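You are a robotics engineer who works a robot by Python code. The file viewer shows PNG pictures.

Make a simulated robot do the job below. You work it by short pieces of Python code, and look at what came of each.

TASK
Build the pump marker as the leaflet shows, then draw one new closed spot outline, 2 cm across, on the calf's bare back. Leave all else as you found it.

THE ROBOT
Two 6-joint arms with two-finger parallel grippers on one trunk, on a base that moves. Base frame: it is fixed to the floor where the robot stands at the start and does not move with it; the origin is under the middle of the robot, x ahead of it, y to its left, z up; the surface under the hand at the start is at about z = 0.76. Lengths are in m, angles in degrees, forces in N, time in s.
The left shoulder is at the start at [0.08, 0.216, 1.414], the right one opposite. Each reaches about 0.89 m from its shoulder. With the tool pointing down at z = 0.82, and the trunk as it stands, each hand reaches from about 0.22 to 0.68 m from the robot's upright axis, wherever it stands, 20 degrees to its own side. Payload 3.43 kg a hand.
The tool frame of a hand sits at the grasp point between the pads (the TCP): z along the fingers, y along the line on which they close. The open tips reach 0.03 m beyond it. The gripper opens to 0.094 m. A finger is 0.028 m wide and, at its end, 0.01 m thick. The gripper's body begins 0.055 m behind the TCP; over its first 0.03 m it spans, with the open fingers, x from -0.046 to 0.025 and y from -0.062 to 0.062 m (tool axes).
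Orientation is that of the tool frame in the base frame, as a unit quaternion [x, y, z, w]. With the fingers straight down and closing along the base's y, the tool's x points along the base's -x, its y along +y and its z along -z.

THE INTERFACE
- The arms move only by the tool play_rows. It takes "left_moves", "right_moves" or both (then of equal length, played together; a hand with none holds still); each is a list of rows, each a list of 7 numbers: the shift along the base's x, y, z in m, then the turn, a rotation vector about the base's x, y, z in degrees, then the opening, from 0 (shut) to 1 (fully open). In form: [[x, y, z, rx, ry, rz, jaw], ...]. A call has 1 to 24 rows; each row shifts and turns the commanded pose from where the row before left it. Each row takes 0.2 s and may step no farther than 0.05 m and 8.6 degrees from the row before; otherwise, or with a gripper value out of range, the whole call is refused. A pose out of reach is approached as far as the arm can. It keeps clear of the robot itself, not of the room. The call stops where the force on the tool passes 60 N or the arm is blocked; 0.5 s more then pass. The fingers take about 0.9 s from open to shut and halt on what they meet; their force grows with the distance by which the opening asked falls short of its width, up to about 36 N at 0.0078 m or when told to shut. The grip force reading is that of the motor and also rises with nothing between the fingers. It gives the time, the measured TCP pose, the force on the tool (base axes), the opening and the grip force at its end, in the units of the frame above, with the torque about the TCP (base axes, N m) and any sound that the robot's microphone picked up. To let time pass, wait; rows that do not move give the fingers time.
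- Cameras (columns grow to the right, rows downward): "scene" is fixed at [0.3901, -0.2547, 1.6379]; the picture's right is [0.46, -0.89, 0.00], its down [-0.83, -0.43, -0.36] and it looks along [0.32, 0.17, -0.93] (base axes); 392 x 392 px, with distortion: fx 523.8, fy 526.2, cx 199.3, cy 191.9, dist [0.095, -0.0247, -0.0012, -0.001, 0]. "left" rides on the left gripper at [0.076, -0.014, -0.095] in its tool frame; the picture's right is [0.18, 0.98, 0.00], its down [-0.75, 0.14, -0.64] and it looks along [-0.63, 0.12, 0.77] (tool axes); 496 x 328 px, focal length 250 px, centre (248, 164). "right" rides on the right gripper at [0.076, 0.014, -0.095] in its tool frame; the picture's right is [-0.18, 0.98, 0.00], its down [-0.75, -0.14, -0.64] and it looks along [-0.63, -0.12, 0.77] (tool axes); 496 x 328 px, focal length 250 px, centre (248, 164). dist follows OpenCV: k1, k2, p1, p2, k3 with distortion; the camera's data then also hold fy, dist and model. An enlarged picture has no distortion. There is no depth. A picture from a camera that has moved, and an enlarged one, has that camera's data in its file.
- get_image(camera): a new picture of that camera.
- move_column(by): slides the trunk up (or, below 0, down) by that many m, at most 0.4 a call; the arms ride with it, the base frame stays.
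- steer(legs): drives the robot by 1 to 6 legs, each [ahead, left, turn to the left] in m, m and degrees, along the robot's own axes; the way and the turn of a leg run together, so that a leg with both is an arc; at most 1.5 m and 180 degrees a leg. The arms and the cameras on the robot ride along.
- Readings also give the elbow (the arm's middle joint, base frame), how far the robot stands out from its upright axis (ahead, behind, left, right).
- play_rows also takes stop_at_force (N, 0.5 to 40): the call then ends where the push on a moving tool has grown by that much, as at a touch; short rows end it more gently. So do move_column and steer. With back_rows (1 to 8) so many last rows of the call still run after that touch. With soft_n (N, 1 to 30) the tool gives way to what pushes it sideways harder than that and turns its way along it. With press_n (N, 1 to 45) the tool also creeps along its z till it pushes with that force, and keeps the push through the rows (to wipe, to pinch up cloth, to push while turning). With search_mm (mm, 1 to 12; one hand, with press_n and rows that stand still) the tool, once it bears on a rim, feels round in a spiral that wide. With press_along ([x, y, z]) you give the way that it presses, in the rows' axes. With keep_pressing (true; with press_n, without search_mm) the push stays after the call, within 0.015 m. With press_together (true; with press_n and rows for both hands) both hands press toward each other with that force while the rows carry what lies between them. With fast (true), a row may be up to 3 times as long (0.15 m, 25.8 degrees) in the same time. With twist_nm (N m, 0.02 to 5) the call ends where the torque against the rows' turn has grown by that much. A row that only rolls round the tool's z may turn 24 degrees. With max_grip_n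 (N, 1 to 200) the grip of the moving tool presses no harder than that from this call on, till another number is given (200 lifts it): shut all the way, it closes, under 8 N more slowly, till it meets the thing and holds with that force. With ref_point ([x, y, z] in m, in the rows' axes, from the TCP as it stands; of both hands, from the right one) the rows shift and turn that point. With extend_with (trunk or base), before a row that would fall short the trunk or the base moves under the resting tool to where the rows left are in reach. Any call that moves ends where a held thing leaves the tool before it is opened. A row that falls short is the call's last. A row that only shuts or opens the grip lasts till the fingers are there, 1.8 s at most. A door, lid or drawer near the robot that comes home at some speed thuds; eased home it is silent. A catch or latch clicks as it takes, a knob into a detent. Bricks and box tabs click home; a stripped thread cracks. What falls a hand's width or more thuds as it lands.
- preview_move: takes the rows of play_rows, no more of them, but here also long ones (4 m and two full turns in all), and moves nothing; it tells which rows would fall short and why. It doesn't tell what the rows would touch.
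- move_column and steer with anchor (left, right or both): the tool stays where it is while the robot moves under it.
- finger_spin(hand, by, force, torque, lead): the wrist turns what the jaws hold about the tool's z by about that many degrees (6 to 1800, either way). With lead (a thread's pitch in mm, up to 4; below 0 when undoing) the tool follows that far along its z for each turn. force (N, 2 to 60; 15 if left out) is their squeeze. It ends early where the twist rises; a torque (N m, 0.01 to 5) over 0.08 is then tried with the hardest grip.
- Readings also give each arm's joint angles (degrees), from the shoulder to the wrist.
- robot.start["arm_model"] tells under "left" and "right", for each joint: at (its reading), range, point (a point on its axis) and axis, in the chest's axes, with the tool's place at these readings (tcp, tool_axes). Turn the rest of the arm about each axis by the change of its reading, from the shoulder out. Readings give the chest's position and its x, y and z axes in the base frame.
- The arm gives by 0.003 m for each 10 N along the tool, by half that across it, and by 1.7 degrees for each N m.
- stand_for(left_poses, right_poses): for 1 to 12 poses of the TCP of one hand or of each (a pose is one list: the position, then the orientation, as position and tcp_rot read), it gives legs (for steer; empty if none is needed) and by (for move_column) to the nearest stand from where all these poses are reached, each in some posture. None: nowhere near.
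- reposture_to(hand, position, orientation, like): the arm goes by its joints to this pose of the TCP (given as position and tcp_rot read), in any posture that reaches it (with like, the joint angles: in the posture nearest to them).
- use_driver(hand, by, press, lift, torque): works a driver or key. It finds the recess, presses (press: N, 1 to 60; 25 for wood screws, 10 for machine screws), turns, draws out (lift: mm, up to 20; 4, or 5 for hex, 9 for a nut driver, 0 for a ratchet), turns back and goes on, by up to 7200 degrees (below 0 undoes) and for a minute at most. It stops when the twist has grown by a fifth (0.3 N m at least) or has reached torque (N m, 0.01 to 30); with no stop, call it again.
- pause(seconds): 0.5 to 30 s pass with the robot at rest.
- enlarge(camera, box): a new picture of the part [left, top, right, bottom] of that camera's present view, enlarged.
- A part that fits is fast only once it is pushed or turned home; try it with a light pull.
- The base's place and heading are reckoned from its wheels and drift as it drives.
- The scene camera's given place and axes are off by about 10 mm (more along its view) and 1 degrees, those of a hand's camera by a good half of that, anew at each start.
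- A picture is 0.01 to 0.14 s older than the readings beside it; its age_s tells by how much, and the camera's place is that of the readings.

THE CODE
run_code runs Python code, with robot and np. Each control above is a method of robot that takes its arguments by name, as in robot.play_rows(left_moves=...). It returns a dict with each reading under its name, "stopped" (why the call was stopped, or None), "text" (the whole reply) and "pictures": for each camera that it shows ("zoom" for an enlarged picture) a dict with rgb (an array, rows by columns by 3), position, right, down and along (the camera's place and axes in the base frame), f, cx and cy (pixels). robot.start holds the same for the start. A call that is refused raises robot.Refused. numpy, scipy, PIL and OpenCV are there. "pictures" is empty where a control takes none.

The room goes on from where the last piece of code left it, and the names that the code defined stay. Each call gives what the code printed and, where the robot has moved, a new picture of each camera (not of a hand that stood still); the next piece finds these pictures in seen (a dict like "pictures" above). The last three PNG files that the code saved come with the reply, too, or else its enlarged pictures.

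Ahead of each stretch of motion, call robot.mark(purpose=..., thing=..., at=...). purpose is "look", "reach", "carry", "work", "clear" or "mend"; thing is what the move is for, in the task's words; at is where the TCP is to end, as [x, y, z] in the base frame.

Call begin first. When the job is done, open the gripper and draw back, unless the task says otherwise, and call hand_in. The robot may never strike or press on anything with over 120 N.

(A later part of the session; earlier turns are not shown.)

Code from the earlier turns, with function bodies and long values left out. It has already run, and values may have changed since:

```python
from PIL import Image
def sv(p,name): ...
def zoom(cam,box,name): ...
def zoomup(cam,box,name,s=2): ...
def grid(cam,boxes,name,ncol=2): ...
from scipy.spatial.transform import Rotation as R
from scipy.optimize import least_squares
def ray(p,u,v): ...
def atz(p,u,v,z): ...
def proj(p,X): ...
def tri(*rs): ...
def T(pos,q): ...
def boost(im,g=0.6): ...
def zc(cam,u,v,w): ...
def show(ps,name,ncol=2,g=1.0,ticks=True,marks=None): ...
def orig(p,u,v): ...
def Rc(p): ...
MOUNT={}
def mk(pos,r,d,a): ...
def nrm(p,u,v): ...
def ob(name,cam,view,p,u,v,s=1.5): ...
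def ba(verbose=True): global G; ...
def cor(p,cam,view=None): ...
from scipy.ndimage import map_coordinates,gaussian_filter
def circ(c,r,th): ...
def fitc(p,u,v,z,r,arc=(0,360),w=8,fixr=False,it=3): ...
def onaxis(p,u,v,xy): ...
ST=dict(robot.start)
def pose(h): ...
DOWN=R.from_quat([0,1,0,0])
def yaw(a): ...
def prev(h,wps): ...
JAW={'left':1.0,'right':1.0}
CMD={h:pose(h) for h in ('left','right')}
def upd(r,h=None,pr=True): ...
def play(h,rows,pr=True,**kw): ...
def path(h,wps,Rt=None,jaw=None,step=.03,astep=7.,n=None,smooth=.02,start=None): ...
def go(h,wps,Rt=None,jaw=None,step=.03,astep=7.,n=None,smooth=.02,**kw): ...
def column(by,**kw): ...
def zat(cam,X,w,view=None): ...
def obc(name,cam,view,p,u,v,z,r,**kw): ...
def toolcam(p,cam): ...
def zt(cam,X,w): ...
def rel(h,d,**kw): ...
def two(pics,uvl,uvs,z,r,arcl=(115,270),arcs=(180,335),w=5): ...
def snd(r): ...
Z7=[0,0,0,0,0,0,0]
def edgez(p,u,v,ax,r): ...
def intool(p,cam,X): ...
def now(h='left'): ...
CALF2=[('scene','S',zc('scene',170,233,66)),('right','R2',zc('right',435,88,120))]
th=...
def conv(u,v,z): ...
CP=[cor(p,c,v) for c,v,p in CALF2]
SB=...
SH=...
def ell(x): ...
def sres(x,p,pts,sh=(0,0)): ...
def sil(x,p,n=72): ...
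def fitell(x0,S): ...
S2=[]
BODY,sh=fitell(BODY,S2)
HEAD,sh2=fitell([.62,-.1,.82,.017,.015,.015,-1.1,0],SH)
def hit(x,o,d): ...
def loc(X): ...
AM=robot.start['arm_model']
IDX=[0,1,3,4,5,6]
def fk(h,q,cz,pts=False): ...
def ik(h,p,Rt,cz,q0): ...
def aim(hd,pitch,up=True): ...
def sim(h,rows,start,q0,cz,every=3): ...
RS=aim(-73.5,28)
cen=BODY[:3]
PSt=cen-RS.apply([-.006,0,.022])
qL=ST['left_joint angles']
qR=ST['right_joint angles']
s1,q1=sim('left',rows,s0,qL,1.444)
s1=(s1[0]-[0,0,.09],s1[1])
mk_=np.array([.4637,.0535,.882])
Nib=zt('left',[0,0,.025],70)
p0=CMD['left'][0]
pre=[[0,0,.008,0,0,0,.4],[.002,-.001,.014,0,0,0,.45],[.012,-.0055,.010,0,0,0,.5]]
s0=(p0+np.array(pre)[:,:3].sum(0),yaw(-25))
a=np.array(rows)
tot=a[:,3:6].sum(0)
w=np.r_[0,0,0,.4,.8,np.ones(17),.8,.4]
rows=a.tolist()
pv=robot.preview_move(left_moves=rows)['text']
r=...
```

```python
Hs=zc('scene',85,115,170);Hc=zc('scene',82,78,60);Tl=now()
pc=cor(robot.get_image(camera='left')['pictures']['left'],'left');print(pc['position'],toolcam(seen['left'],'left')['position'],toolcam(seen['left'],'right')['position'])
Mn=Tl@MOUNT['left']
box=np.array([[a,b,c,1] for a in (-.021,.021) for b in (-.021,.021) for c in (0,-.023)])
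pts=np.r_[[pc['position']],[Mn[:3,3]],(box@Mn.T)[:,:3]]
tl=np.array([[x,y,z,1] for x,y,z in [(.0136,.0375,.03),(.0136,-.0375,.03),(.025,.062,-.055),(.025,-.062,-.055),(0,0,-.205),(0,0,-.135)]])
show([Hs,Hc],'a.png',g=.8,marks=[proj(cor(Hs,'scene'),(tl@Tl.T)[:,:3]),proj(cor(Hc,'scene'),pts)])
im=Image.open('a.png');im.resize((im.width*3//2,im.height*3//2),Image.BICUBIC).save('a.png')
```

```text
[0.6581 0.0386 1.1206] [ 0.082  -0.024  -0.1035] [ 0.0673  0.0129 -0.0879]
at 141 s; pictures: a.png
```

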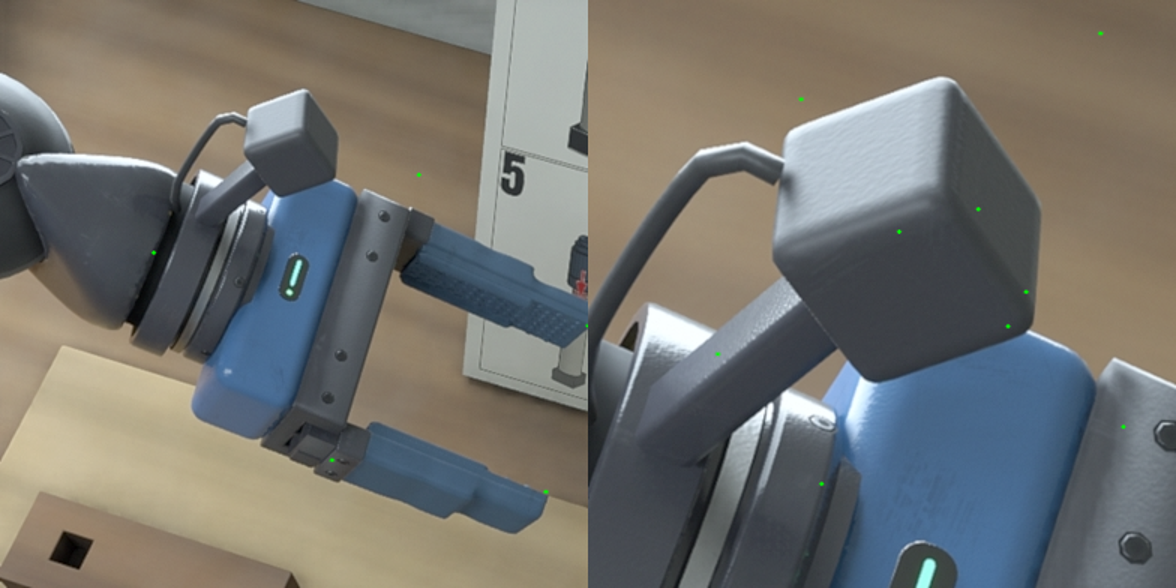

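```python
ps=cor(zat('scene',[.464,.053,.92],40),'scene');print('tip',atz(ps,146,159,.9425),'rim',fitc(ps,181,191,.9262,.0063,w=4)[0])
MK=np.array([.4637,.0532,.884]);RG=aim(55,5,False);PG=MK-RG.apply([0,0,.014]);PRE=MK-RG.apply([0,0,.07]);print(PG,PRE)
s0=(np.array(ST['right_position'])-[0,0,.088],DOWN)
rows=path('right',[[.445,-.12,.915],PRE-RG.apply([0,0,.025]),PRE],RG,jaw=.55,start=s0,astep=8.4,smooth=.04);s1,q1=sim('right',rows,s0,ST['right_joint angles'],1.356,2)
robot.mark(purpose='reach',thing='pump marker',at=[float(x) for x in PG])
r=column(-.09);snd(r)
CMD['right']=(np.array(ST['right_position']),DOWN)
rows=path('right',[[.445,-.12,.915],PRE-RG.apply([0,0,.025]),PRE],RG,jaw=.55,astep=8.4,smooth=.04)
ext=[[*RG.apply([0,0,.056]),0,0,0,.55],[0,0,.06,0,0,0,0],[.0,-.09,.02,*RG.apply([0,0,90]),0],[.04,-.05,0,*RG.apply([0,0,90]),0]]
print(robot.preview_move(right_moves=[[float(x) for x in w] for w in rows+ext])['text'])
```

```text
tip [0.4632 0.0535 0.9425] rim [0.4632 0.0536 0.9262]
[0.4557 0.0418 0.8852] [ 0.4237 -0.0039  0.8901]
0 [ 0.519 -0.263  0.89 ] [   7.   14.    0.   97.    2. -109.   -8.] 0.0 wrist [ 0.51  -0.269  1.095]
2 [ 0.506 -0.237  0.895] [   6.    8.    0.  106.    7. -104.  -10.] 0.0 wrist [ 0.469 -0.258  1.096]
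4 [ 0.487 -0.202  0.901] [  5.  -0.   0. 114.  15. -95. -14.] 0.0 wrist [ 0.419 -0.247  1.089]
6 [ 0.467 -0.162  0.908] [  4.  -9.   0. 120.  23. -82. -20.] 0.0 wrist [ 0.369 -0.236  1.072]
8 [ 0.446 -0.119  0.911] [  2. -17.   0. 121.  35. -67. -32.] 0.0 wrist [ 0.327 -0.223  1.042]
10 [ 0.429 -0.077  0.905] [ -2. -22.   0. 117.  51. -53. -50.] 0.0 wrist [ 0.301 -0.208  0.997]
12 [ 0.415 -0.04   0.896] [ -7. -23.   0. 109.  71. -44. -73.] 0.0 wrist [ 0.288 -0.191  0.952]
14 [ 0.418 -0.012  0.891] [-10. -20.   0. 101.  88. -43. -93.] 0.0 wrist [ 0.297 -0.176  0.918]
15 [ 0.424 -0.004  0.89 ] [-11. -18.   0.  98.  93. -44. -99.] 0.0 wrist [ 0.307 -0.171  0.908]
left t 142.2 pos [0.6494, -0.018, 0.909] q [0.687, -0.514, 0.411, 0.307] F [0.3, 1.1, 0.3] T [-0.05, 0.0, 0.02] w 0.075 g 0.2 chest [0.0012, 0.0011, 1.3542] stopped None
right t 142.2 pos [0.5236, -0.273, 0.8875] q [0.0, 1.0, 0.0, 0.0] F [-0.3, -0.3, -0.2] T [0.01, 0.02, 0.02] w 0.0939 g 0.0 chest [0.0012, 0.0011, 1.3542] stopped None
every row is in reach
at 142 s; pictures: scene, right, left, 380_zoom.png
```

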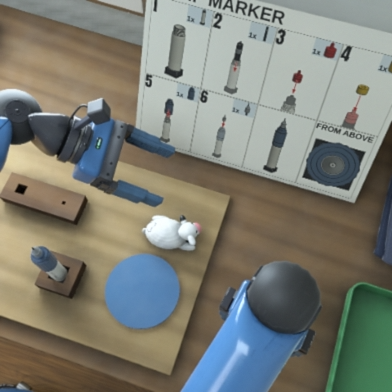

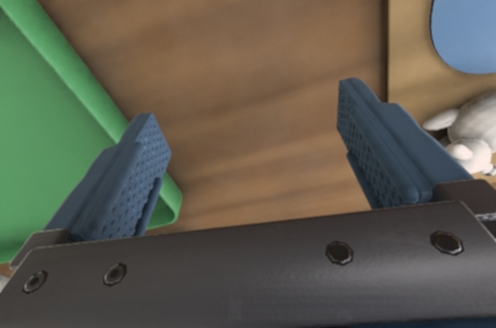

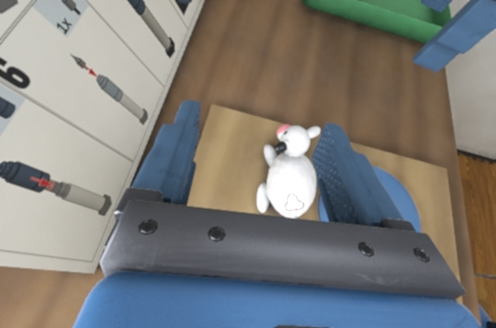

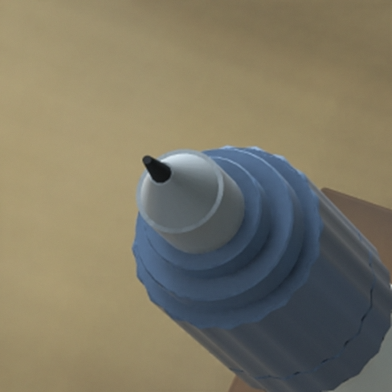

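```python
r=play('right',rows);snd(r);print(r['right_joint angles'],now('right')[:3,3])
MK=np.array([.4634,.0535,.884])
C=[zat('right',MK,150),zat('scene',MK-[.02,.03,0],110)]
mks=[MK+[0,0,z-.884] for z in (.858,.901,.9145,.9425)]
show(C,'a.png',g=.8,marks=[proj(cor(C[0],'right'),mks),proj(cor(C[1],'scene'),mks)])
```

```text
right t 145.9 pos [0.4232, -0.0036, 0.8893] q [-0.341, 0.654, 0.312, 0.599] F [-1.0, 0.9, -0.4] T [0.04, 0.01, -0.01] w 0.0529 g 0.0 chest [0.0013, 0.0011, 1.3542] stopped None
>> right joints allow a turn about the tool's z of: [270.0, -70.0]
[-11.2, -17.7, 0.0, 98.0, 92.7, -43.7, -98.6] [ 0.4271 -0.0023  0.8896]
at 146 s; pictures: scene, right, a.png
```

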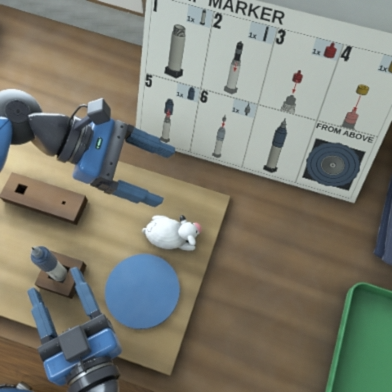

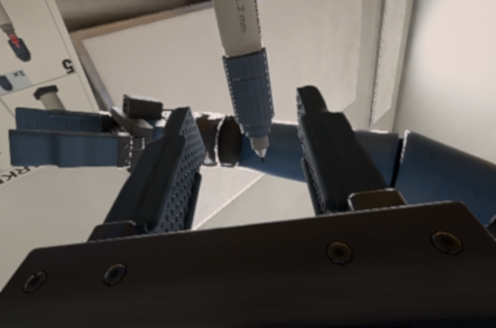

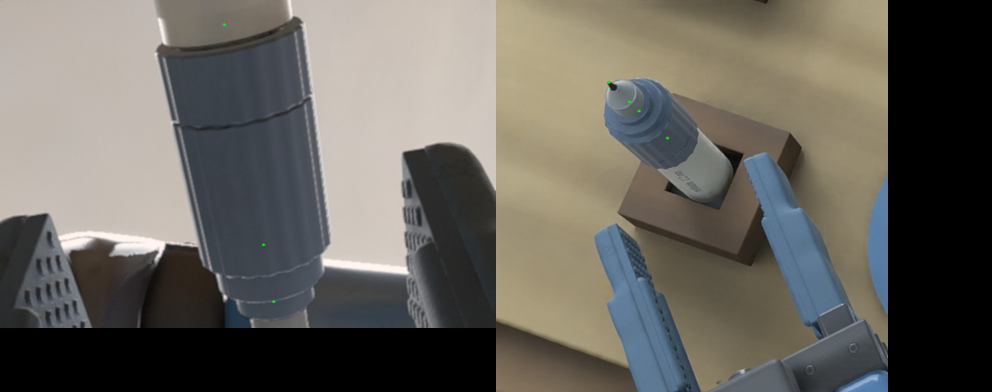

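```python
pt=toolcam(C[0],'right')
a=atz(pt,231,38,.0722);b=atz(pt,265,252,.0685);print(a,b,'width',atz(pt,303,27,.0722)-atz(pt,157,52,.0722))
yo=(a[1]+b[1])/2
r=rel('right',RG.apply([0,yo,.056]),n=6,stop_at_force=5);snd(r);print(now('right')[:3,3])
C=[zt('right',[-.01,0,.014],220),zat('scene',MK,50)]
pt=toolcam(C[0],'right');ax_t=RG.inv().apply([0,0,1]);mt=[np.array([0,0,.014])+ax_t*(z-.884) for z in (.858,.901,.9145,.9425)]
Tr=T(ST['right_position'],ST['right_tcp_rot']);tl=np.array([[-.0136,y,.03,1] for y in (-.0265,.0265)])
show(C,'a.png',g=.7,marks=[proj(pt,mt),proj(cor(C[1],'scene'),np.r_[mks,(tl@Tr.T)[:,:3]])])
```

```text
[0.0221 0.0029 0.0722] [-0.021   0.0021  0.0685] width [-0.0005  0.0273  0.    ]
right t 148.6 pos [0.4544, 0.0423, 0.8848] q [-0.341, 0.655, 0.311, 0.598] F [0.5, 0.4, -0.8] T [-0.02, -0.03, 0.03] w 0.0529 g 0.1 chest [0.0015, 0.0012, 1.3542] stopped None
>> right joints allow a turn about the tool's z of: [270.0, -70.0]
[0.4561 0.0419 0.8853]
at 149 s; pictures: scene, right, a.png
```

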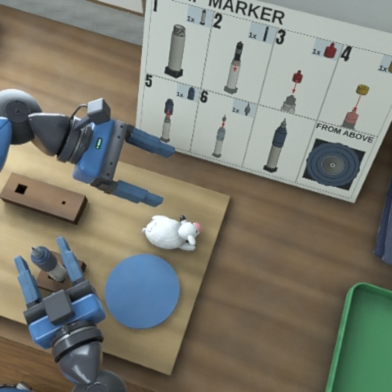

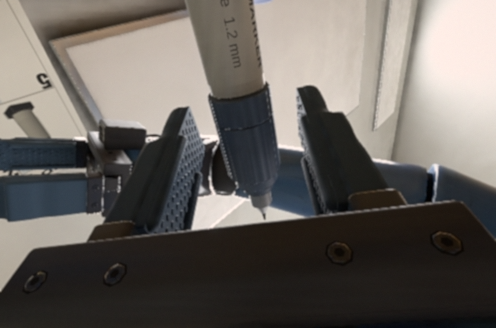

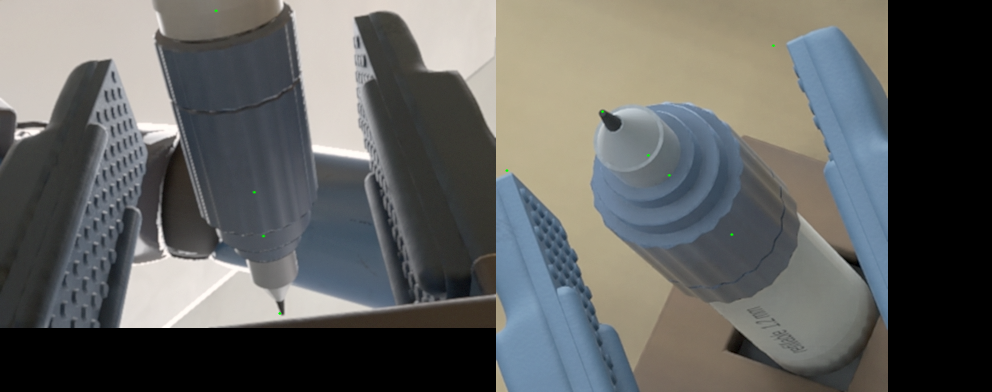

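```python
r=play('right',[[*RG.apply([0,.0007,0]),0,0,0,.4],Z7],max_grip_n=200);snd(r)
HOME=(CMD['right'][0].copy(),np.array(ST['right_position']),now('right')[:3,3]);print(HOME)
G0=zt('right',[-.045,0,.01],90);G0s=zat('scene',[.4635,.052,.80],70)
robot.mark(purpose='carry',thing='pump marker',at=[0.60,-0.075,0.875])
r=play('right',[[0,0,.005,0,0,0,0]]*7,stop_at_force=6);snd(r)
if not r['stopped']:
    RD=aim(55,0,True)
    rows=path('right',[CMD['right'][0]+[0,0,.025],[.465,-.06,.945],[.52,-.13,.92]],n=16,smooth=.025)
    w=np.r_[0,.2,.6,np.ones(11),.7,.3];w/=w.sum();cum=np.r_[0,np.cumsum(w)]
    ori=[aim(55,5,False)*R.from_euler('z',180*c,degrees=True) for c in cum]
    for i,x in enumerate(rows): x[3:6]=(ori[i+1]*ori[i].inv()).as_rotvec(degrees=True)
    print(np.linalg.norm(np.array(rows)[:,3:6],axis=1).max())
    try: r=play('right',rows);snd(r)
    except robot.Refused as e: print('refused',e)
```

```text
right t 149.5 pos [0.4536, 0.0444, 0.8842] q [-0.341, 0.655, 0.312, 0.598] F [0.1, -1.0, 0.2] T [0.01, 0.0, -0.01] w 0.0265 g 36.0 chest [0.0014, 0.0011, 1.3542] stopped None
>> right joints allow a turn about the tool's z of: [270.0, -70.0]
(array([0.4531, 0.0436, 0.8852]), array([0.4536, 0.0444, 0.8842]), array([0.4539, 0.0432, 0.8838]))
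right t 151.3 pos [0.4531, 0.0437, 0.9196] q [-0.341, 0.656, 0.312, 0.597] F [0.1, -0.1, -0.4] T [-0.03, 0.0, 0.01] w 0.0265 g 35.5 chest [0.0014, 0.0011, 1.3542] stopped None
>> right joints allow a turn about the tool's z of: [260.0, -80.0]
14.062500000000016
refused row 4 steps farther than a row can; nothing moved
at 151 s; pictures: scene, right, 397_zoom.png, 398_zoom.png
```

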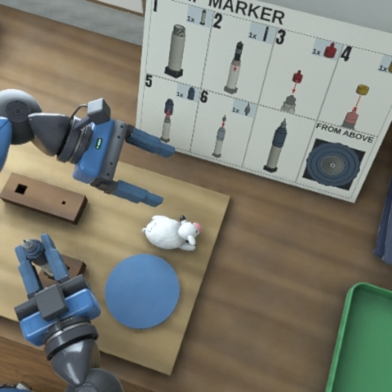

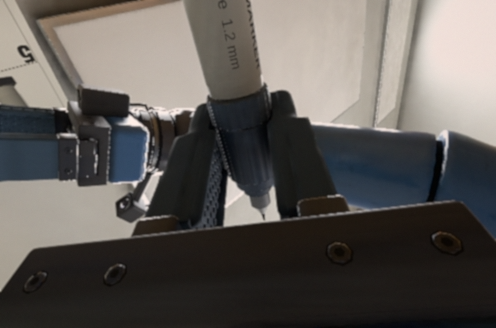

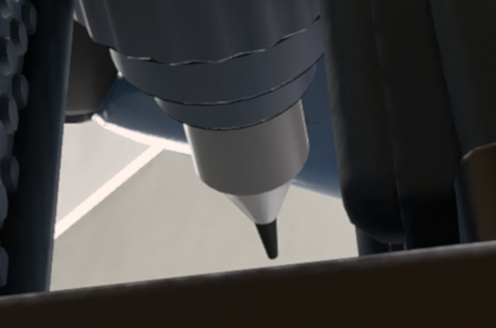

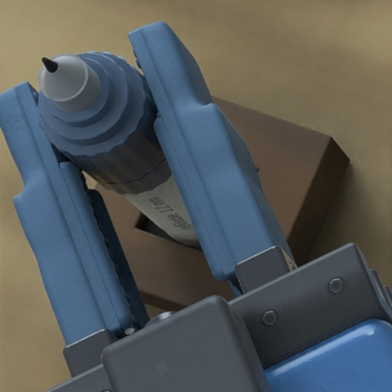

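```python
rows=path('right',[CMD['right'][0]+[-.002,-.004,.02],[.465,-.06,.945],[.52,-.13,.915]],n=24,smooth=.025)
w=np.r_[.15,.55,.9,np.ones(19),.8,.35];w/=w.sum();cum=np.r_[0,np.cumsum(w)]
ori=[aim(55,5*(1-c),False)*R.from_euler('z',180*c,degrees=True) for c in cum]
for i,x in enumerate(rows): x[3:6]=(ori[i+1]*ori[i].inv()).as_rotvec(degrees=True)
print(np.linalg.norm(np.array(rows)[:,3:6],axis=1).max(),(ori[-1]*RD.inv()).magnitude())
r=play('right',rows);snd(r);print(r['right_joint angles'])
G1=zt('right',[-.045,0,.01],90)
Kl=zat('left',BODY[:3]+[0,-.01,.01],180);Ks=zc('scene',170,233,66)
show([G0,G1,Kl,Ks],'a.png',g=.8,marks=[None,None,sil(BODY,cor(Kl,'left')),sil(BODY,cor(Ks,'scene'))])
```

```text
8.27904875043632 1.4111738243378813e-15
right t 156.6 pos [0.521, -0.1312, 0.9133] q [0.629, 0.328, 0.625, -0.325] F [-0.7, 0.3, -0.5] T [-0.01, -0.01, -0.01] w 0.0265 g 36.0 chest [0.0016, 0.001, 1.3542] stopped None
>> right joints allow a turn about the tool's z of: [90.0, -250.0]
[14.4, -2.1, 0.0, 85.1, 92.2, -69.7, 82.6]
at 157 s; pictures: scene, right, a.png
```

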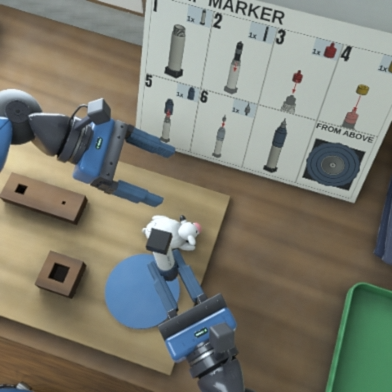

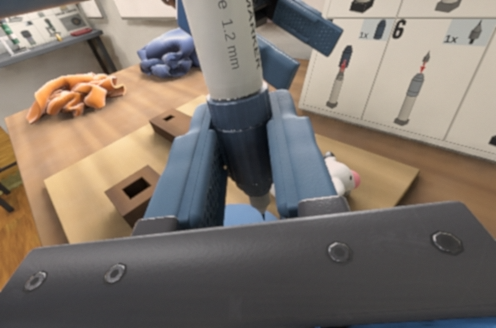

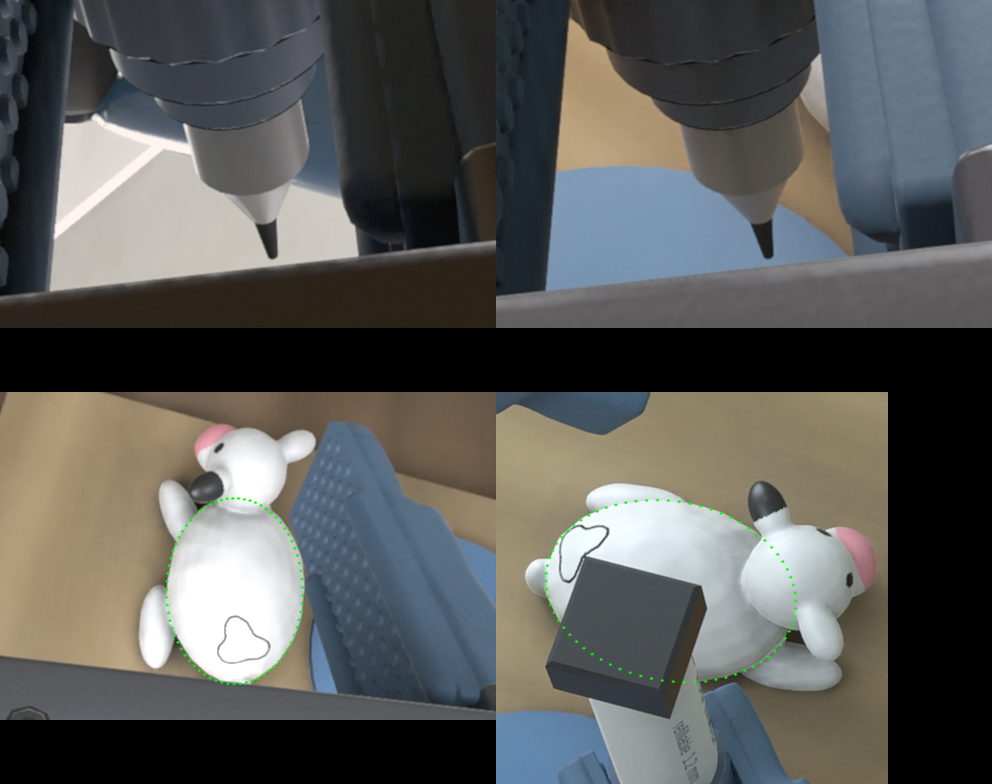

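```python
robot.mark(purpose='reach',thing='calf',at=[float(x) for x in PSt])
CMD['left']=((np.array(ST['left_position'])+now()[:3,3])/2,RS)
r=go('left',[PSt+[0.002,0.003,.06],PSt+[0,0,.012]],step=.025,smooth=.03);snd(r);print(now()[:3,3])
Kl=zt('left',[-.012,0,.028],220);pl=cor(Kl,'left')
def edges(x,p,rng=8):
    P=sil(x,p,90);im=gaussian_filter(p['rgb'].astype(float),(1,1,0));w=im[...,2]/(im[...,0]+5);E=[]
    for i,a in enumerate(P):
        n=np.roll(P,-1,0)[i]-np.roll(P,1,0)[i];n=np.array([n[1],-n[0]])/np.linalg.norm(n);n*=np.sign(n@(a-P.mean(0)))
        t=np.arange(-rng,rng+.1,.25);q=a+t[:,None]*n;pr=map_coordinates(w,[q[:,1],q[:,0]],order=1);lum=map_coordinates(im[...,2],[q[:,1],q[:,0]],order=1)
        if pr[0]-pr[-1]>.2 and .2<pr[-1]<.75:E.append(q[np.argmin(np.gradient(lum))])
    return np.array(E)
E=edges(BODY,pl,12)
so=least_squares(lambda d:np.r_[sres(BODY+np.r_[d,0,0,0,0,0],pl,E)/.0003,d/.002],np.zeros(3),x_scale=.001,loss='soft_l1');print(so.x,len(E))
cT=intool(Kl,'left',BODY[:3]+so.x);print('centre in tool',cT)
show([Kl],'a.png',ncol=1,g=1,marks=[sil(BODY+np.r_[so.x,0,0,0,0,0],pl)])
```

```text
left t 158.5 pos [0.5994, -0.0499, 0.8148] q [0.687, -0.515, 0.411, 0.306] F [0.4, -0.9, 0.7] T [-0.01, -0.01, -0.02] w 0.075 g 0.0 chest [0.0015, 0.001, 1.3542] stopped None
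>> left joints allow a turn about the tool's z of: [260.0, -80.0]
[ 0.6001 -0.0507  0.8131]
[-0.0003  0.0001  0.0001] 57
centre in tool [-0.0151 -0.0002  0.028 ]
at 158 s; pictures: scene, right, left, a.png
```

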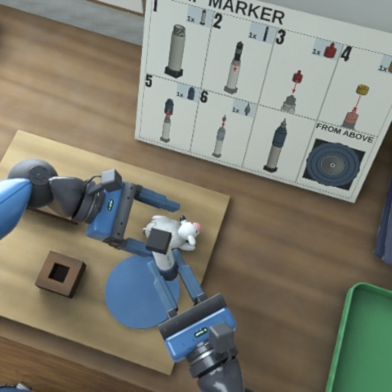

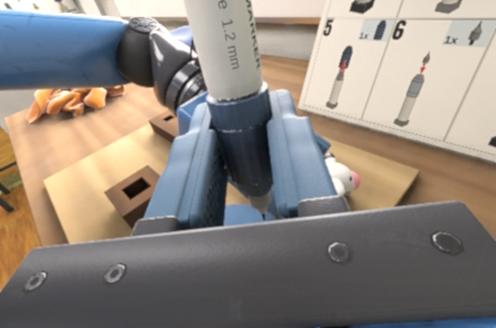

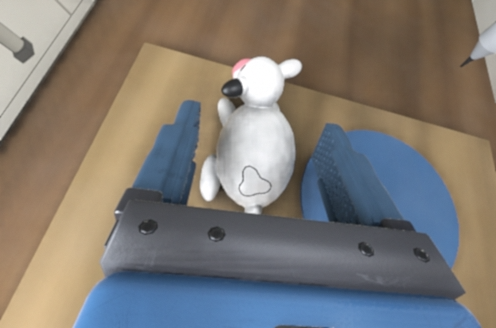

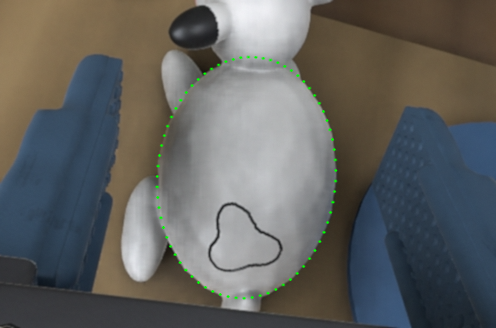

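```python
r=rel('left',RS.apply(cT-np.array([-.006,.0004,.022])),n=3,jaw=.68,stop_at_force=4);snd(r)
if not r['stopped']:
    r=play('left',[Z7],max_grip_n=14);snd(r)
print(now()[:3,3])
Kl=zt('left',[.0,0,.022],220);pl=cor(Kl,'left');Ks=zc('scene',170,233,66)
show([Kl,Ks],'a.png',g=1,marks=[sil(BODY,pl),sil(BODY,cor(Ks,'scene'))])
```

```text
left t 160.2 pos [0.6009, -0.0513, 0.8042] q [0.687, -0.514, 0.412, 0.307] F [0.5, -0.1, -0.1] T [-0.06, -0.02, 0.0] w 0.0631 g 0.1 chest [0.0014, 0.001, 1.3542] stopped None
>> left joints allow a turn about the tool's z of: [250.0, -90.0]
left t 161.5 pos [0.6014, -0.0515, 0.8045] q [0.687, -0.514, 0.412, 0.307] F [-1.2, 0.8, 0.9] T [0.04, 0.0, -0.01] w 0.051 g 13.0 chest [0.0012, 0.0011, 1.3542] stopped None
>> left joints allow a turn about the tool's z of: [250.0, -90.0]
[ 0.6032 -0.0518  0.8044]
at 162 s; pictures: scene, left, a.png
```

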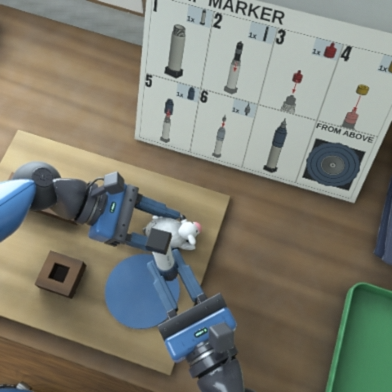

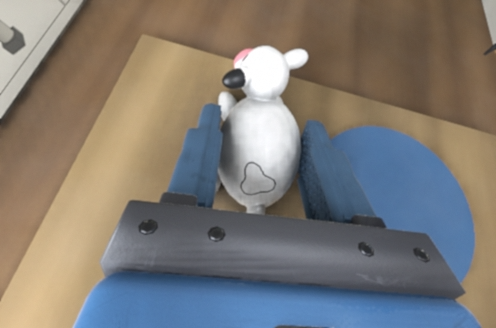

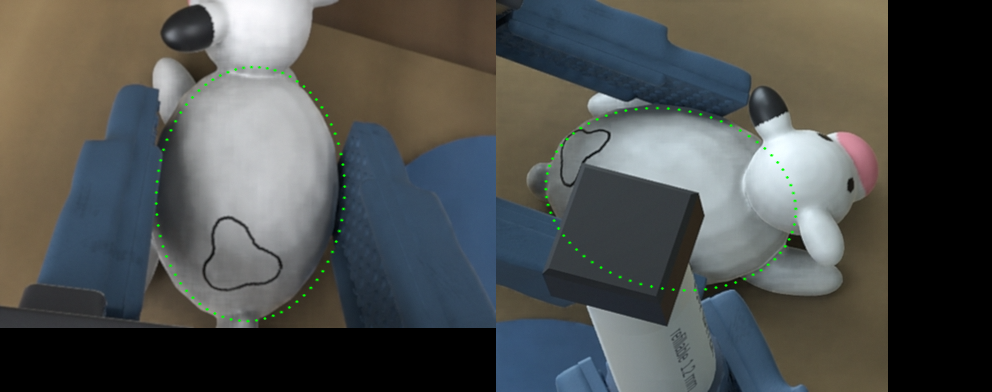

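```python
POSE_L={k:np.array(Kl[k]) for k in ('position','right','down','along')}
def lcor(p): q=dict(p);q.update(POSE_L);return cor(q,'left')
B0=BODY+np.r_[.001,0,0,0,0,0,0,0]
El=np.r_[edges(B0,pl,10),[[338,170],[336,220],[320,268],[292,303],[190,296],[168,262]]];ps=cor(Ks,'scene');Es=edges(B0,ps,8)
# old-spot marks tie the calf to the scene picture taken before
print('scene shift',atz(ps,69,185,.803)-atz(cor(CALF2[0][2],'scene'),72,190,.803),atz(ps,355,185,.815)-atz(cor(CALF2[0][2],'scene'),353,187,.815))
so=least_squares(lambda d:np.r_[sres(BODY+np.r_[d[:3],0,0,0,d[3],0],pl,El)/.0003,d[:2]/.003,d[2]/.001,d[3]/.02],np.zeros(4),x_scale=.001,loss='soft_l1');print(so.x,len(El))
BODY2=BODY+np.r_[so.x[:3],0,0,0,so.x[3],0]
def surf(u,v,B=None):
    B=BODY2 if B is None else B
    xy=B[:3]+R.from_euler('z',B[6]).apply([u,v,0]);return hit(B,xy+[0,0,.1],np.array([0,0,-1.]))
ptr=toolcam(G1,'right');o,d=ray(ptr,272,258);NT=o+d*(-.0583-o[0])/d[0];print('nib in tool',NT)
S_=surf(.011,0);print('start',S_)
tg=S_+[0,0,.012]-RD.apply(NT);print(tg)
robot.mark(purpose='carry',thing='pump marker',at=[float(x) for x in tg-[0,0,.012]])
CMD['right']=((np.array(ST['right_position'])+CMD['right'][0])/2,RD)
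r=go('right',[tg+[-.004,-.002,.028],tg],step=.022,smooth=.025);snd(r);print(now('right')[:3,3])
Kl=zt('left',[.018,0,.015],150);pl=lcor(Kl);Kr=zt('right',[-.052,0,.012],120);pr=cor(Kr,'right')
ring_=np.array([surf(.001+.01*np.cos(t),.01*np.sin(t)) for t in th])
show([Kl,Kr],'a.png',marks=[proj(pl,np.r_[ring_,[S_+[0,0,.012]]]),np.r_[proj(pr,ring_),sil(BODY2,pr)]])
```

```text
scene shift [0.0009 0.0015 0.    ] [ 0.0008 -0.0002  0.    ]
[ 0.002   0.0007  0.001  -0.0031] 41
nib in tool [-0.0583  0.0004  0.0079]
start [ 0.6108 -0.0774  0.8124]
[ 0.6059 -0.0836  0.8827]
right t 163.3 pos [0.6066, -0.0834, 0.8847] q [0.628, 0.33, 0.625, -0.325] F [-0.1, 0.5, -0.3] T [-0.02, -0.02, 0.0] w 0.0265 g 36.1 chest [0.0013, 0.001, 1.3542] stopped None
>> right joints allow a turn about the tool's z of: [100.0, -240.0]
[ 0.6085 -0.0831  0.8832]
at 163 s; pictures: scene, right, a.png
```

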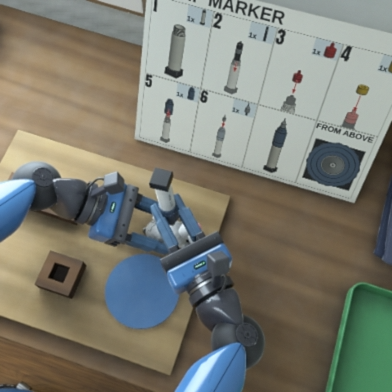

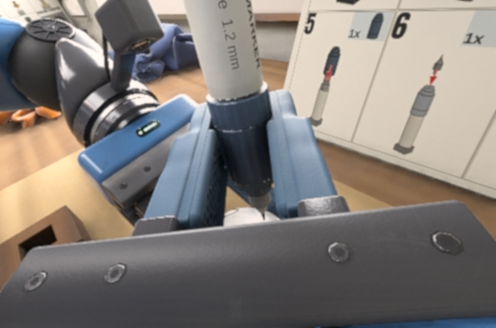

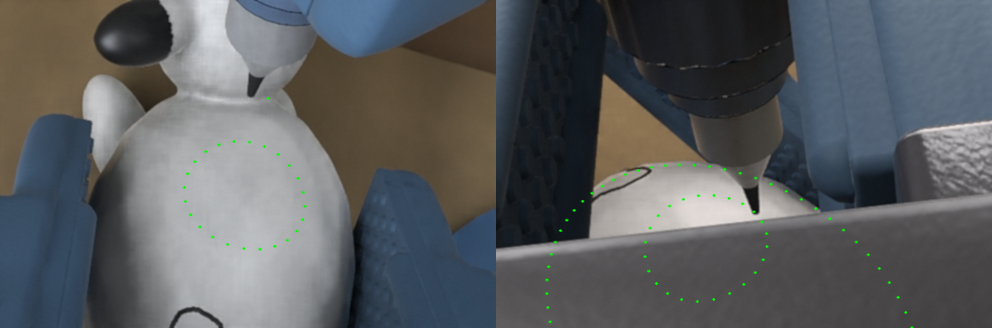

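```python
def dark_pts(p,box,thr=90):
    im=p['rgb'].astype(float).mean(2);l,t,r_,b=box;ys,xs=np.nonzero(im[t:b,l:r_]<thr);return np.stack([xs+l,ys+t],1)
Kf=zt('left',[.0,0,.022],220);pf=lcor(Kf);OLD=np.array([hit(BODY2,*ray(pf,*q)) for q in dark_pts(Kf,(200,212,286,295),75)[::3]]);OLD=OLD[np.isfinite(OLD).all(1)]
Kr=zt('right',[-.058,-.007,.014],70);pr=cor(Kr,'right');Kl=zt('left',[.027,0,.017],60);pl=lcor(Kl)
show([Kl,Kr,Kf],'a.png',marks=[None,np.r_[proj(pr,OLD[::4]),sil(BODY2,pr)],proj(pf,OLD[::4])])
```

```text
at 163 s; pictures: a.png
```

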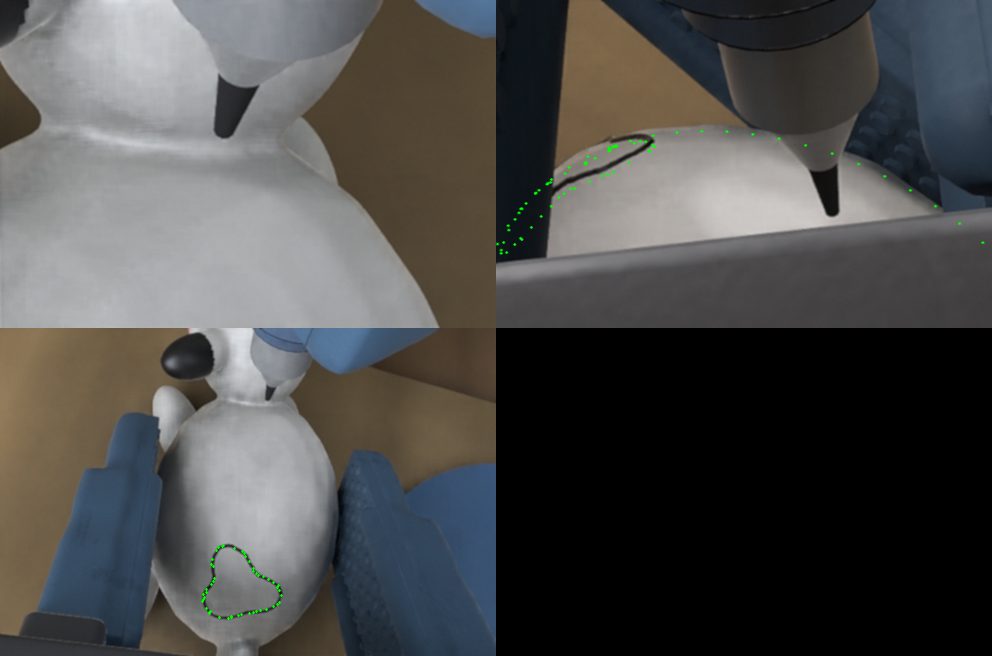

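```python
def loc2(X): return R.from_euler('z',BODY2[6]).inv().apply(np.array(X)-BODY2[:3])
N0,e=tri(ray(pl,224,133),ray(pr,336,219));print(N0,e,loc2(N0),'start',S_,loc2(S_))
d=S_+[0,0,.004]-N0;print(d)
r=rel('right',d,n=3);snd(r)
def both():
    a=zt('left',[.018,0,.012],70);b=zt('right',[-.058,-.007,.014],70);return a,b
Kl,Kr=both();pl=lcor(Kl);pr=cor(Kr,'right')
show([Kl,Kr],'a.png',marks=[proj(pl,np.r_[ring_,[S_+[0,0,.004]]]),np.r_[proj(pr,OLD[::4]),sil(BODY2,pr)]])
```

```text
[ 0.6133 -0.0769  0.8241] [0.0, 0.0] [0.0112 0.0026 0.0367] start [ 0.6108 -0.0774  0.8124] [ 0.011 -0.     0.025]
[-0.0025 -0.0005 -0.0076]
right t 164.2 pos [0.6052, -0.0847, 0.8759] q [0.628, 0.329, 0.626, -0.326] F [-0.6, 0.8, -1.0] T [-0.02, 0.02, -0.02] w 0.0265 g 36.3 chest [0.0013, 0.0011, 1.3542] stopped None
>> right joints allow a turn about the tool's z of: [100.0, -240.0]
at 164 s; pictures: scene, right, a.png
```

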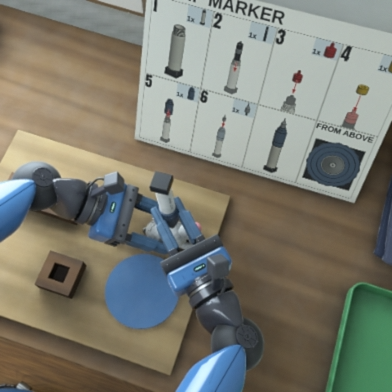

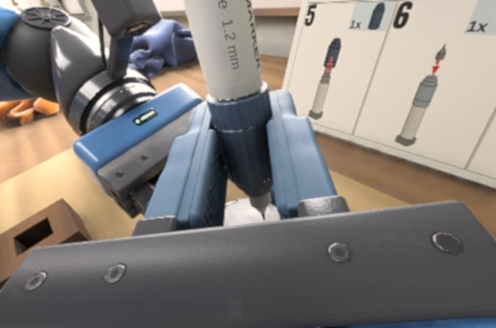

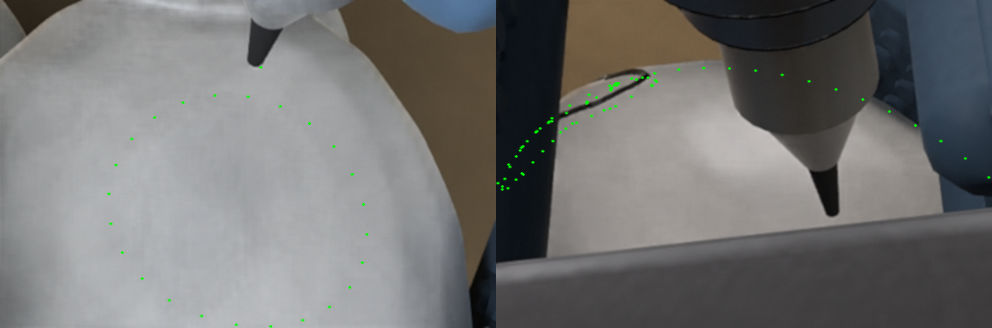

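```python
N1,e=tri(ray(pl,256,63),ray(pr,340,220));print(N1,e,loc2(N1))
robot.mark(purpose='work',thing="spot outline on the calf's back",at=[float(x) for x in CMD['right'][0]-[0,0,.004]])
d=S_-N1
r=play('right',[[d[0],d[1],-.0006,0,0,0,0]]+[[0,0,-.0006,0,0,0,0]]*11,stop_at_force=1.5);snd(r)
Kl,Kr=both();pl=lcor(Kl);pr=cor(Kr,'right')
show([Kl,Kr],'a.png',marks=[proj(pl,ring_),np.r_[proj(pr,OLD[::4]),sil(BODY2,pr)]])
```

```text
[ 0.6111 -0.0779  0.816 ] [0.0001, 0.0001] [0.0115 0.0002 0.0286]
right t 166.6 pos [0.6036, -0.0833, 0.8714] q [0.628, 0.33, 0.625, -0.326] F [-0.6, -0.1, 1.2] T [0.0, 0.02, 0.03] w 0.0265 g 36.4 chest [0.0011, 0.0011, 1.3542] stopped stopped in row 10 (right hand): the force on the tool changed by as much as was asked; the commanded pose now lies on the row's line, as far along as the tool got
>> right joints allow a turn about the tool's z of: [100.0, -240.0]
>> stopped in row 10 (right hand): the force on the tool changed by as much as was asked; the commanded pose now lies on the row's line, as far along as the tool got
at 167 s; pictures: scene, right, a.png
```

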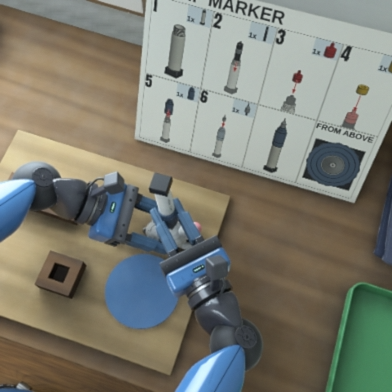

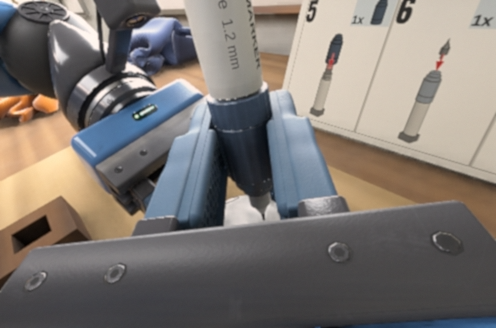

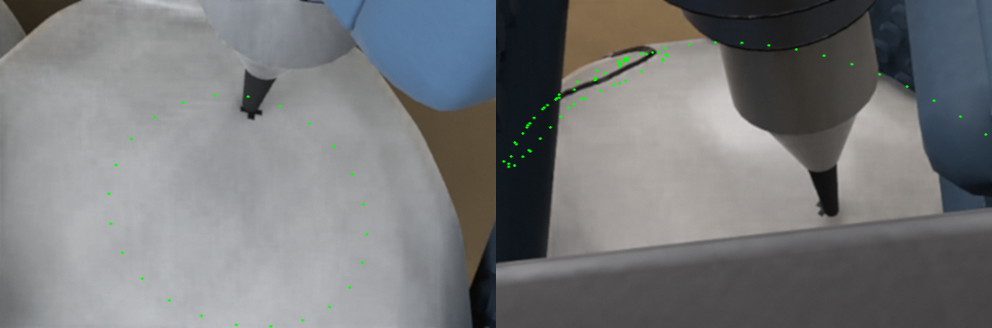

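```python
DOT=loc2(hit(BODY2,*ray(pl,251,111)));print(DOT)
RAD=.0099;CEN=DOT[:2]-[RAD,0]
def arc(a0,a1,n,c=None,rad=None):
    c=CEN if c is None else c;rad=rad or RAD
    return np.array([surf(c[0]+rad*np.cos(t),c[1]+rad*np.sin(t)) for t in np.radians(np.linspace(a0,a1,n+1))])
P=arc(0,200,24);ring_=arc(0,360,24)
robot.mark(purpose='work',thing="spot outline on the calf's back",at=[float(x) for x in CMD['right'][0]])
r=play('right',[[*d,0,0,0,0] for d in np.diff(P,axis=0)],press_n=2,press_along=[0,0,-1]);snd(r);print(r['left_contact_force'])
Kl=zt('left',[.016,0,.012],84);Kr=zt('right',[-.056,0,.014],70);pl=lcor(Kl);pr=cor(Kr,'right')
show([Kl,Kr],'a.png',marks=[proj(pl,np.r_[ring_,P[-1:]]),None])
```

```text
[ 0.0095 -0.0003  0.0253]
right t 171.8 pos [0.5952, -0.0657, 0.8727] q [0.627, 0.326, 0.627, -0.328] F [1.0, 1.6, 0.3] T [0.1, -0.02, 0.02] w 0.0265 g 36.0 chest [0.0011, 0.0013, 1.3541] stopped None
>> right joints allow a turn about the tool's z of: [100.0, -240.0]
[-0.2, 0.0, 0.5]
at 172 s; pictures: scene, right, a.png
```

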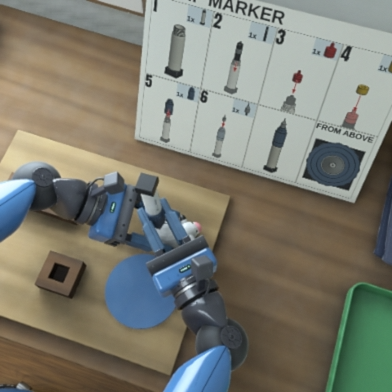

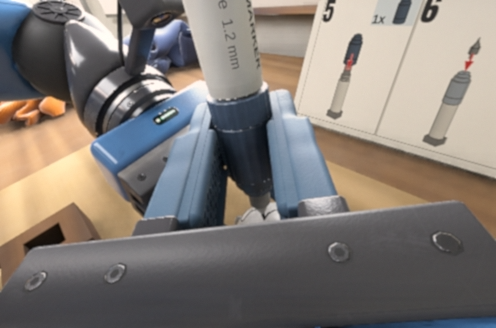

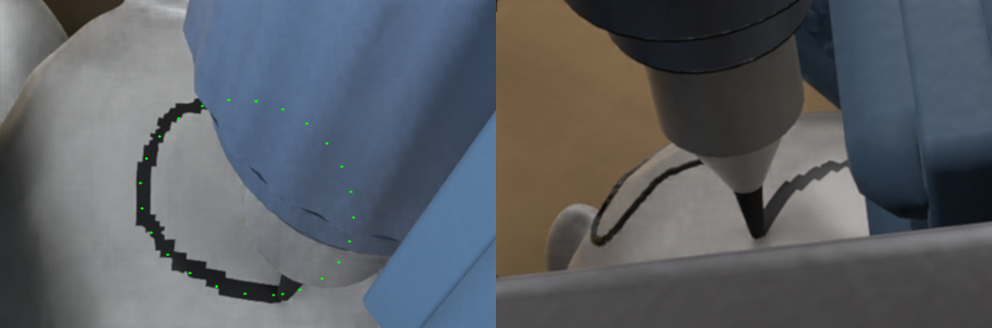

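```python
P=arc(200,386,23)
r=play('right',[[*d,0,0,0,0] for d in np.diff(P,axis=0)],press_n=2,press_along=[0,0,-1]);snd(r)
Kl=zt('left',[.016,0,.012],84);Kr=zt('right',[-.056,0,.014],70);pl=lcor(Kl);pr=cor(Kr,'right')
show([Kl,Kr],'a.png',marks=[proj(pl,np.r_[ring_,P[-1:]]),None])
```

```text
right t 176.7 pos [0.6082, -0.0814, 0.8709] q [0.628, 0.327, 0.626, -0.326] F [0.1, -0.7, 0.4] T [-0.03, 0.0, -0.03] w 0.0265 g 35.7 chest [0.0014, 0.0011, 1.3542] stopped None
>> right joints allow a turn about the tool's z of: [100.0, -240.0]
at 177 s; pictures: scene, right, a.png
```

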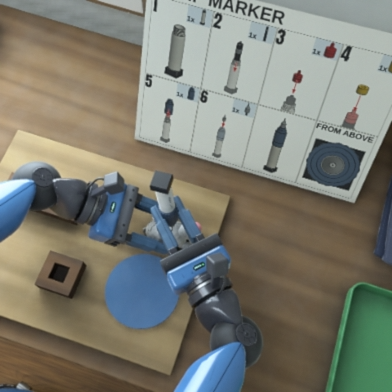

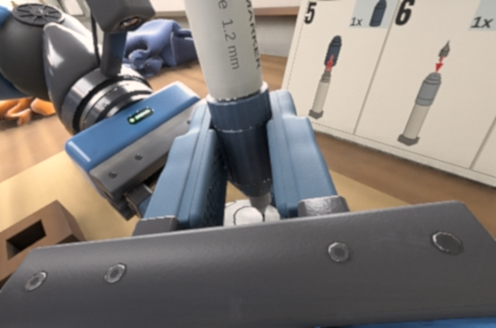

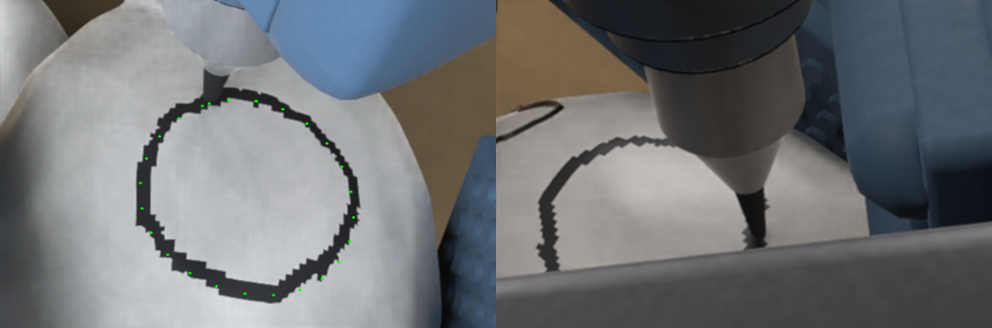

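```python
robot.mark(purpose='carry',thing='pump marker',at=[float(x) for x in HOME[0]])
CMD['right']=(np.array(ST['right_position'])-[0,0,.001],RD);p0=CMD['right'][0]
r=go('right',[p0+[0,0,.042],[.52,-.13,.92]],step=.022,smooth=.02);snd(r)
Kl=zt('left',[.016,0,.012],84);pl=lcor(Kl);Kf=zt('left',[.0,0,.022],220)
Q=np.array([loc2(hit(BODY2,*ray(pl,*q))) for q in dark_pts(Kl,(125,75,375,315),85)[::2]]);Q=Q[np.isfinite(Q).all(1)]
c=(Q[:,:2].max(0)+Q[:,:2].min(0))/2;ang=np.degrees(np.arctan2(Q[:,1]-c[1],Q[:,0]-c[0]))%360;rad=np.linalg.norm(Q[:,:2]-c,axis=1)
rm=np.array([rad[(ang>=a)&(ang<a+10)].mean() for a in range(0,360,10)]);print('centre',c,'diameters mm',(1000*(rm[:18]+rm[18:])).round(1),'largest angular gap',np.diff(np.sort(ang)).max())
show([Kl,Kf],'a.png')
```

```text
right t 178.8 pos [0.5184, -0.1293, 0.9213] q [0.628, 0.327, 0.626, -0.327] F [0.5, -0.1, 0.9] T [0.0, 0.0, 0.0] w 0.0265 g 35.7 chest [0.0012, 0.001, 1.3542] stopped None
>> right joints allow a turn about the tool's z of: [80.0, -250.0]
code69:37: RuntimeWarning: invalid value encountered in sqrt
  c,Rm,ax=ell(x);o2=Rm.T@(o-c)/ax;d2=Rm.T@d/ax;a=d2@d2;b=o2@d2;cc=o2@o2-1;return o+d*(-b-np.sqrt(b*b-a*cc))/a
centre [ 0.0059 -0.0024] diameters mm [18.9 17.6 17.1 16.1 16.2 16.2 15.8 15.9 16.4 16.  16.4 17.2 18.3 19.  23.4 19.2 19.4 19.5] largest angular gap 1.4054744513265405
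at 179 s; pictures: scene, right, a.png
```

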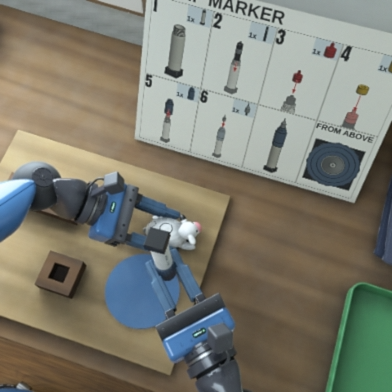

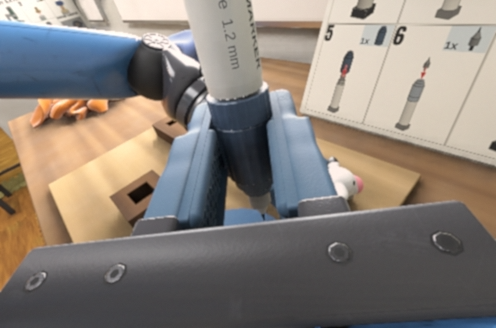

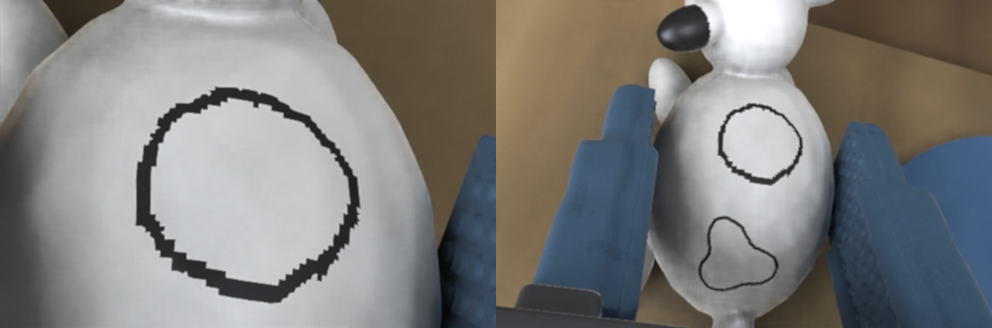

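```python
Q=Q[np.linalg.norm(Q[:,:2]-CEN,axis=1)<.015]
c=(Q[:,:2].max(0)+Q[:,:2].min(0))/2;ang=np.degrees(np.arctan2(Q[:,1]-c[1],Q[:,0]-c[0]))%360;rad=np.linalg.norm(Q[:,:2]-c,axis=1)
rm=np.array([rad[(ang>=a)&(ang<a+10)].mean() for a in range(0,360,10)]);print('centre',c,'diameters mm',(1000*(rm[:18]+rm[18:])).round(1),'largest angular gap',np.diff(np.sort(ang)).max())
p0=CMD['left'][0];dv=np.array([.009,.026,0])
robot.mark(purpose='mend',thing='calf',at=[float(x) for x in p0+dv])
r=go('left',[p0+[0,0,.005],p0+dv+[0,0,.005],p0+dv],n=9,smooth=.004,stop_at_force=6);snd(r)
Kf2=zt('left',[.0,0,.022],220);show([Kf,Kf2],'a.png')
```

```text
centre [-0.     -0.0003] diameters mm [20.  20.5 19.6 18.9 19.5 19.3 18.9 19.  19.3 19.6 20.1 20.2 19.7 19.5 19.7 19.4 19.4 20. ] largest angular gap 0.5746101292175609
left t 181.1 pos [0.6111, -0.0251, 0.8031] q [0.687, -0.515, 0.411, 0.307] F [0.1, -0.4, -2.4] T [0.02, 0.02, 0.01] w 0.051 g 13.0 chest [0.0013, -0.0001, 1.3548] stopped None
>> left joints allow a turn about the tool's z of: [250.0, -90.0]
at 181 s; pictures: scene, right, left, a.png
```

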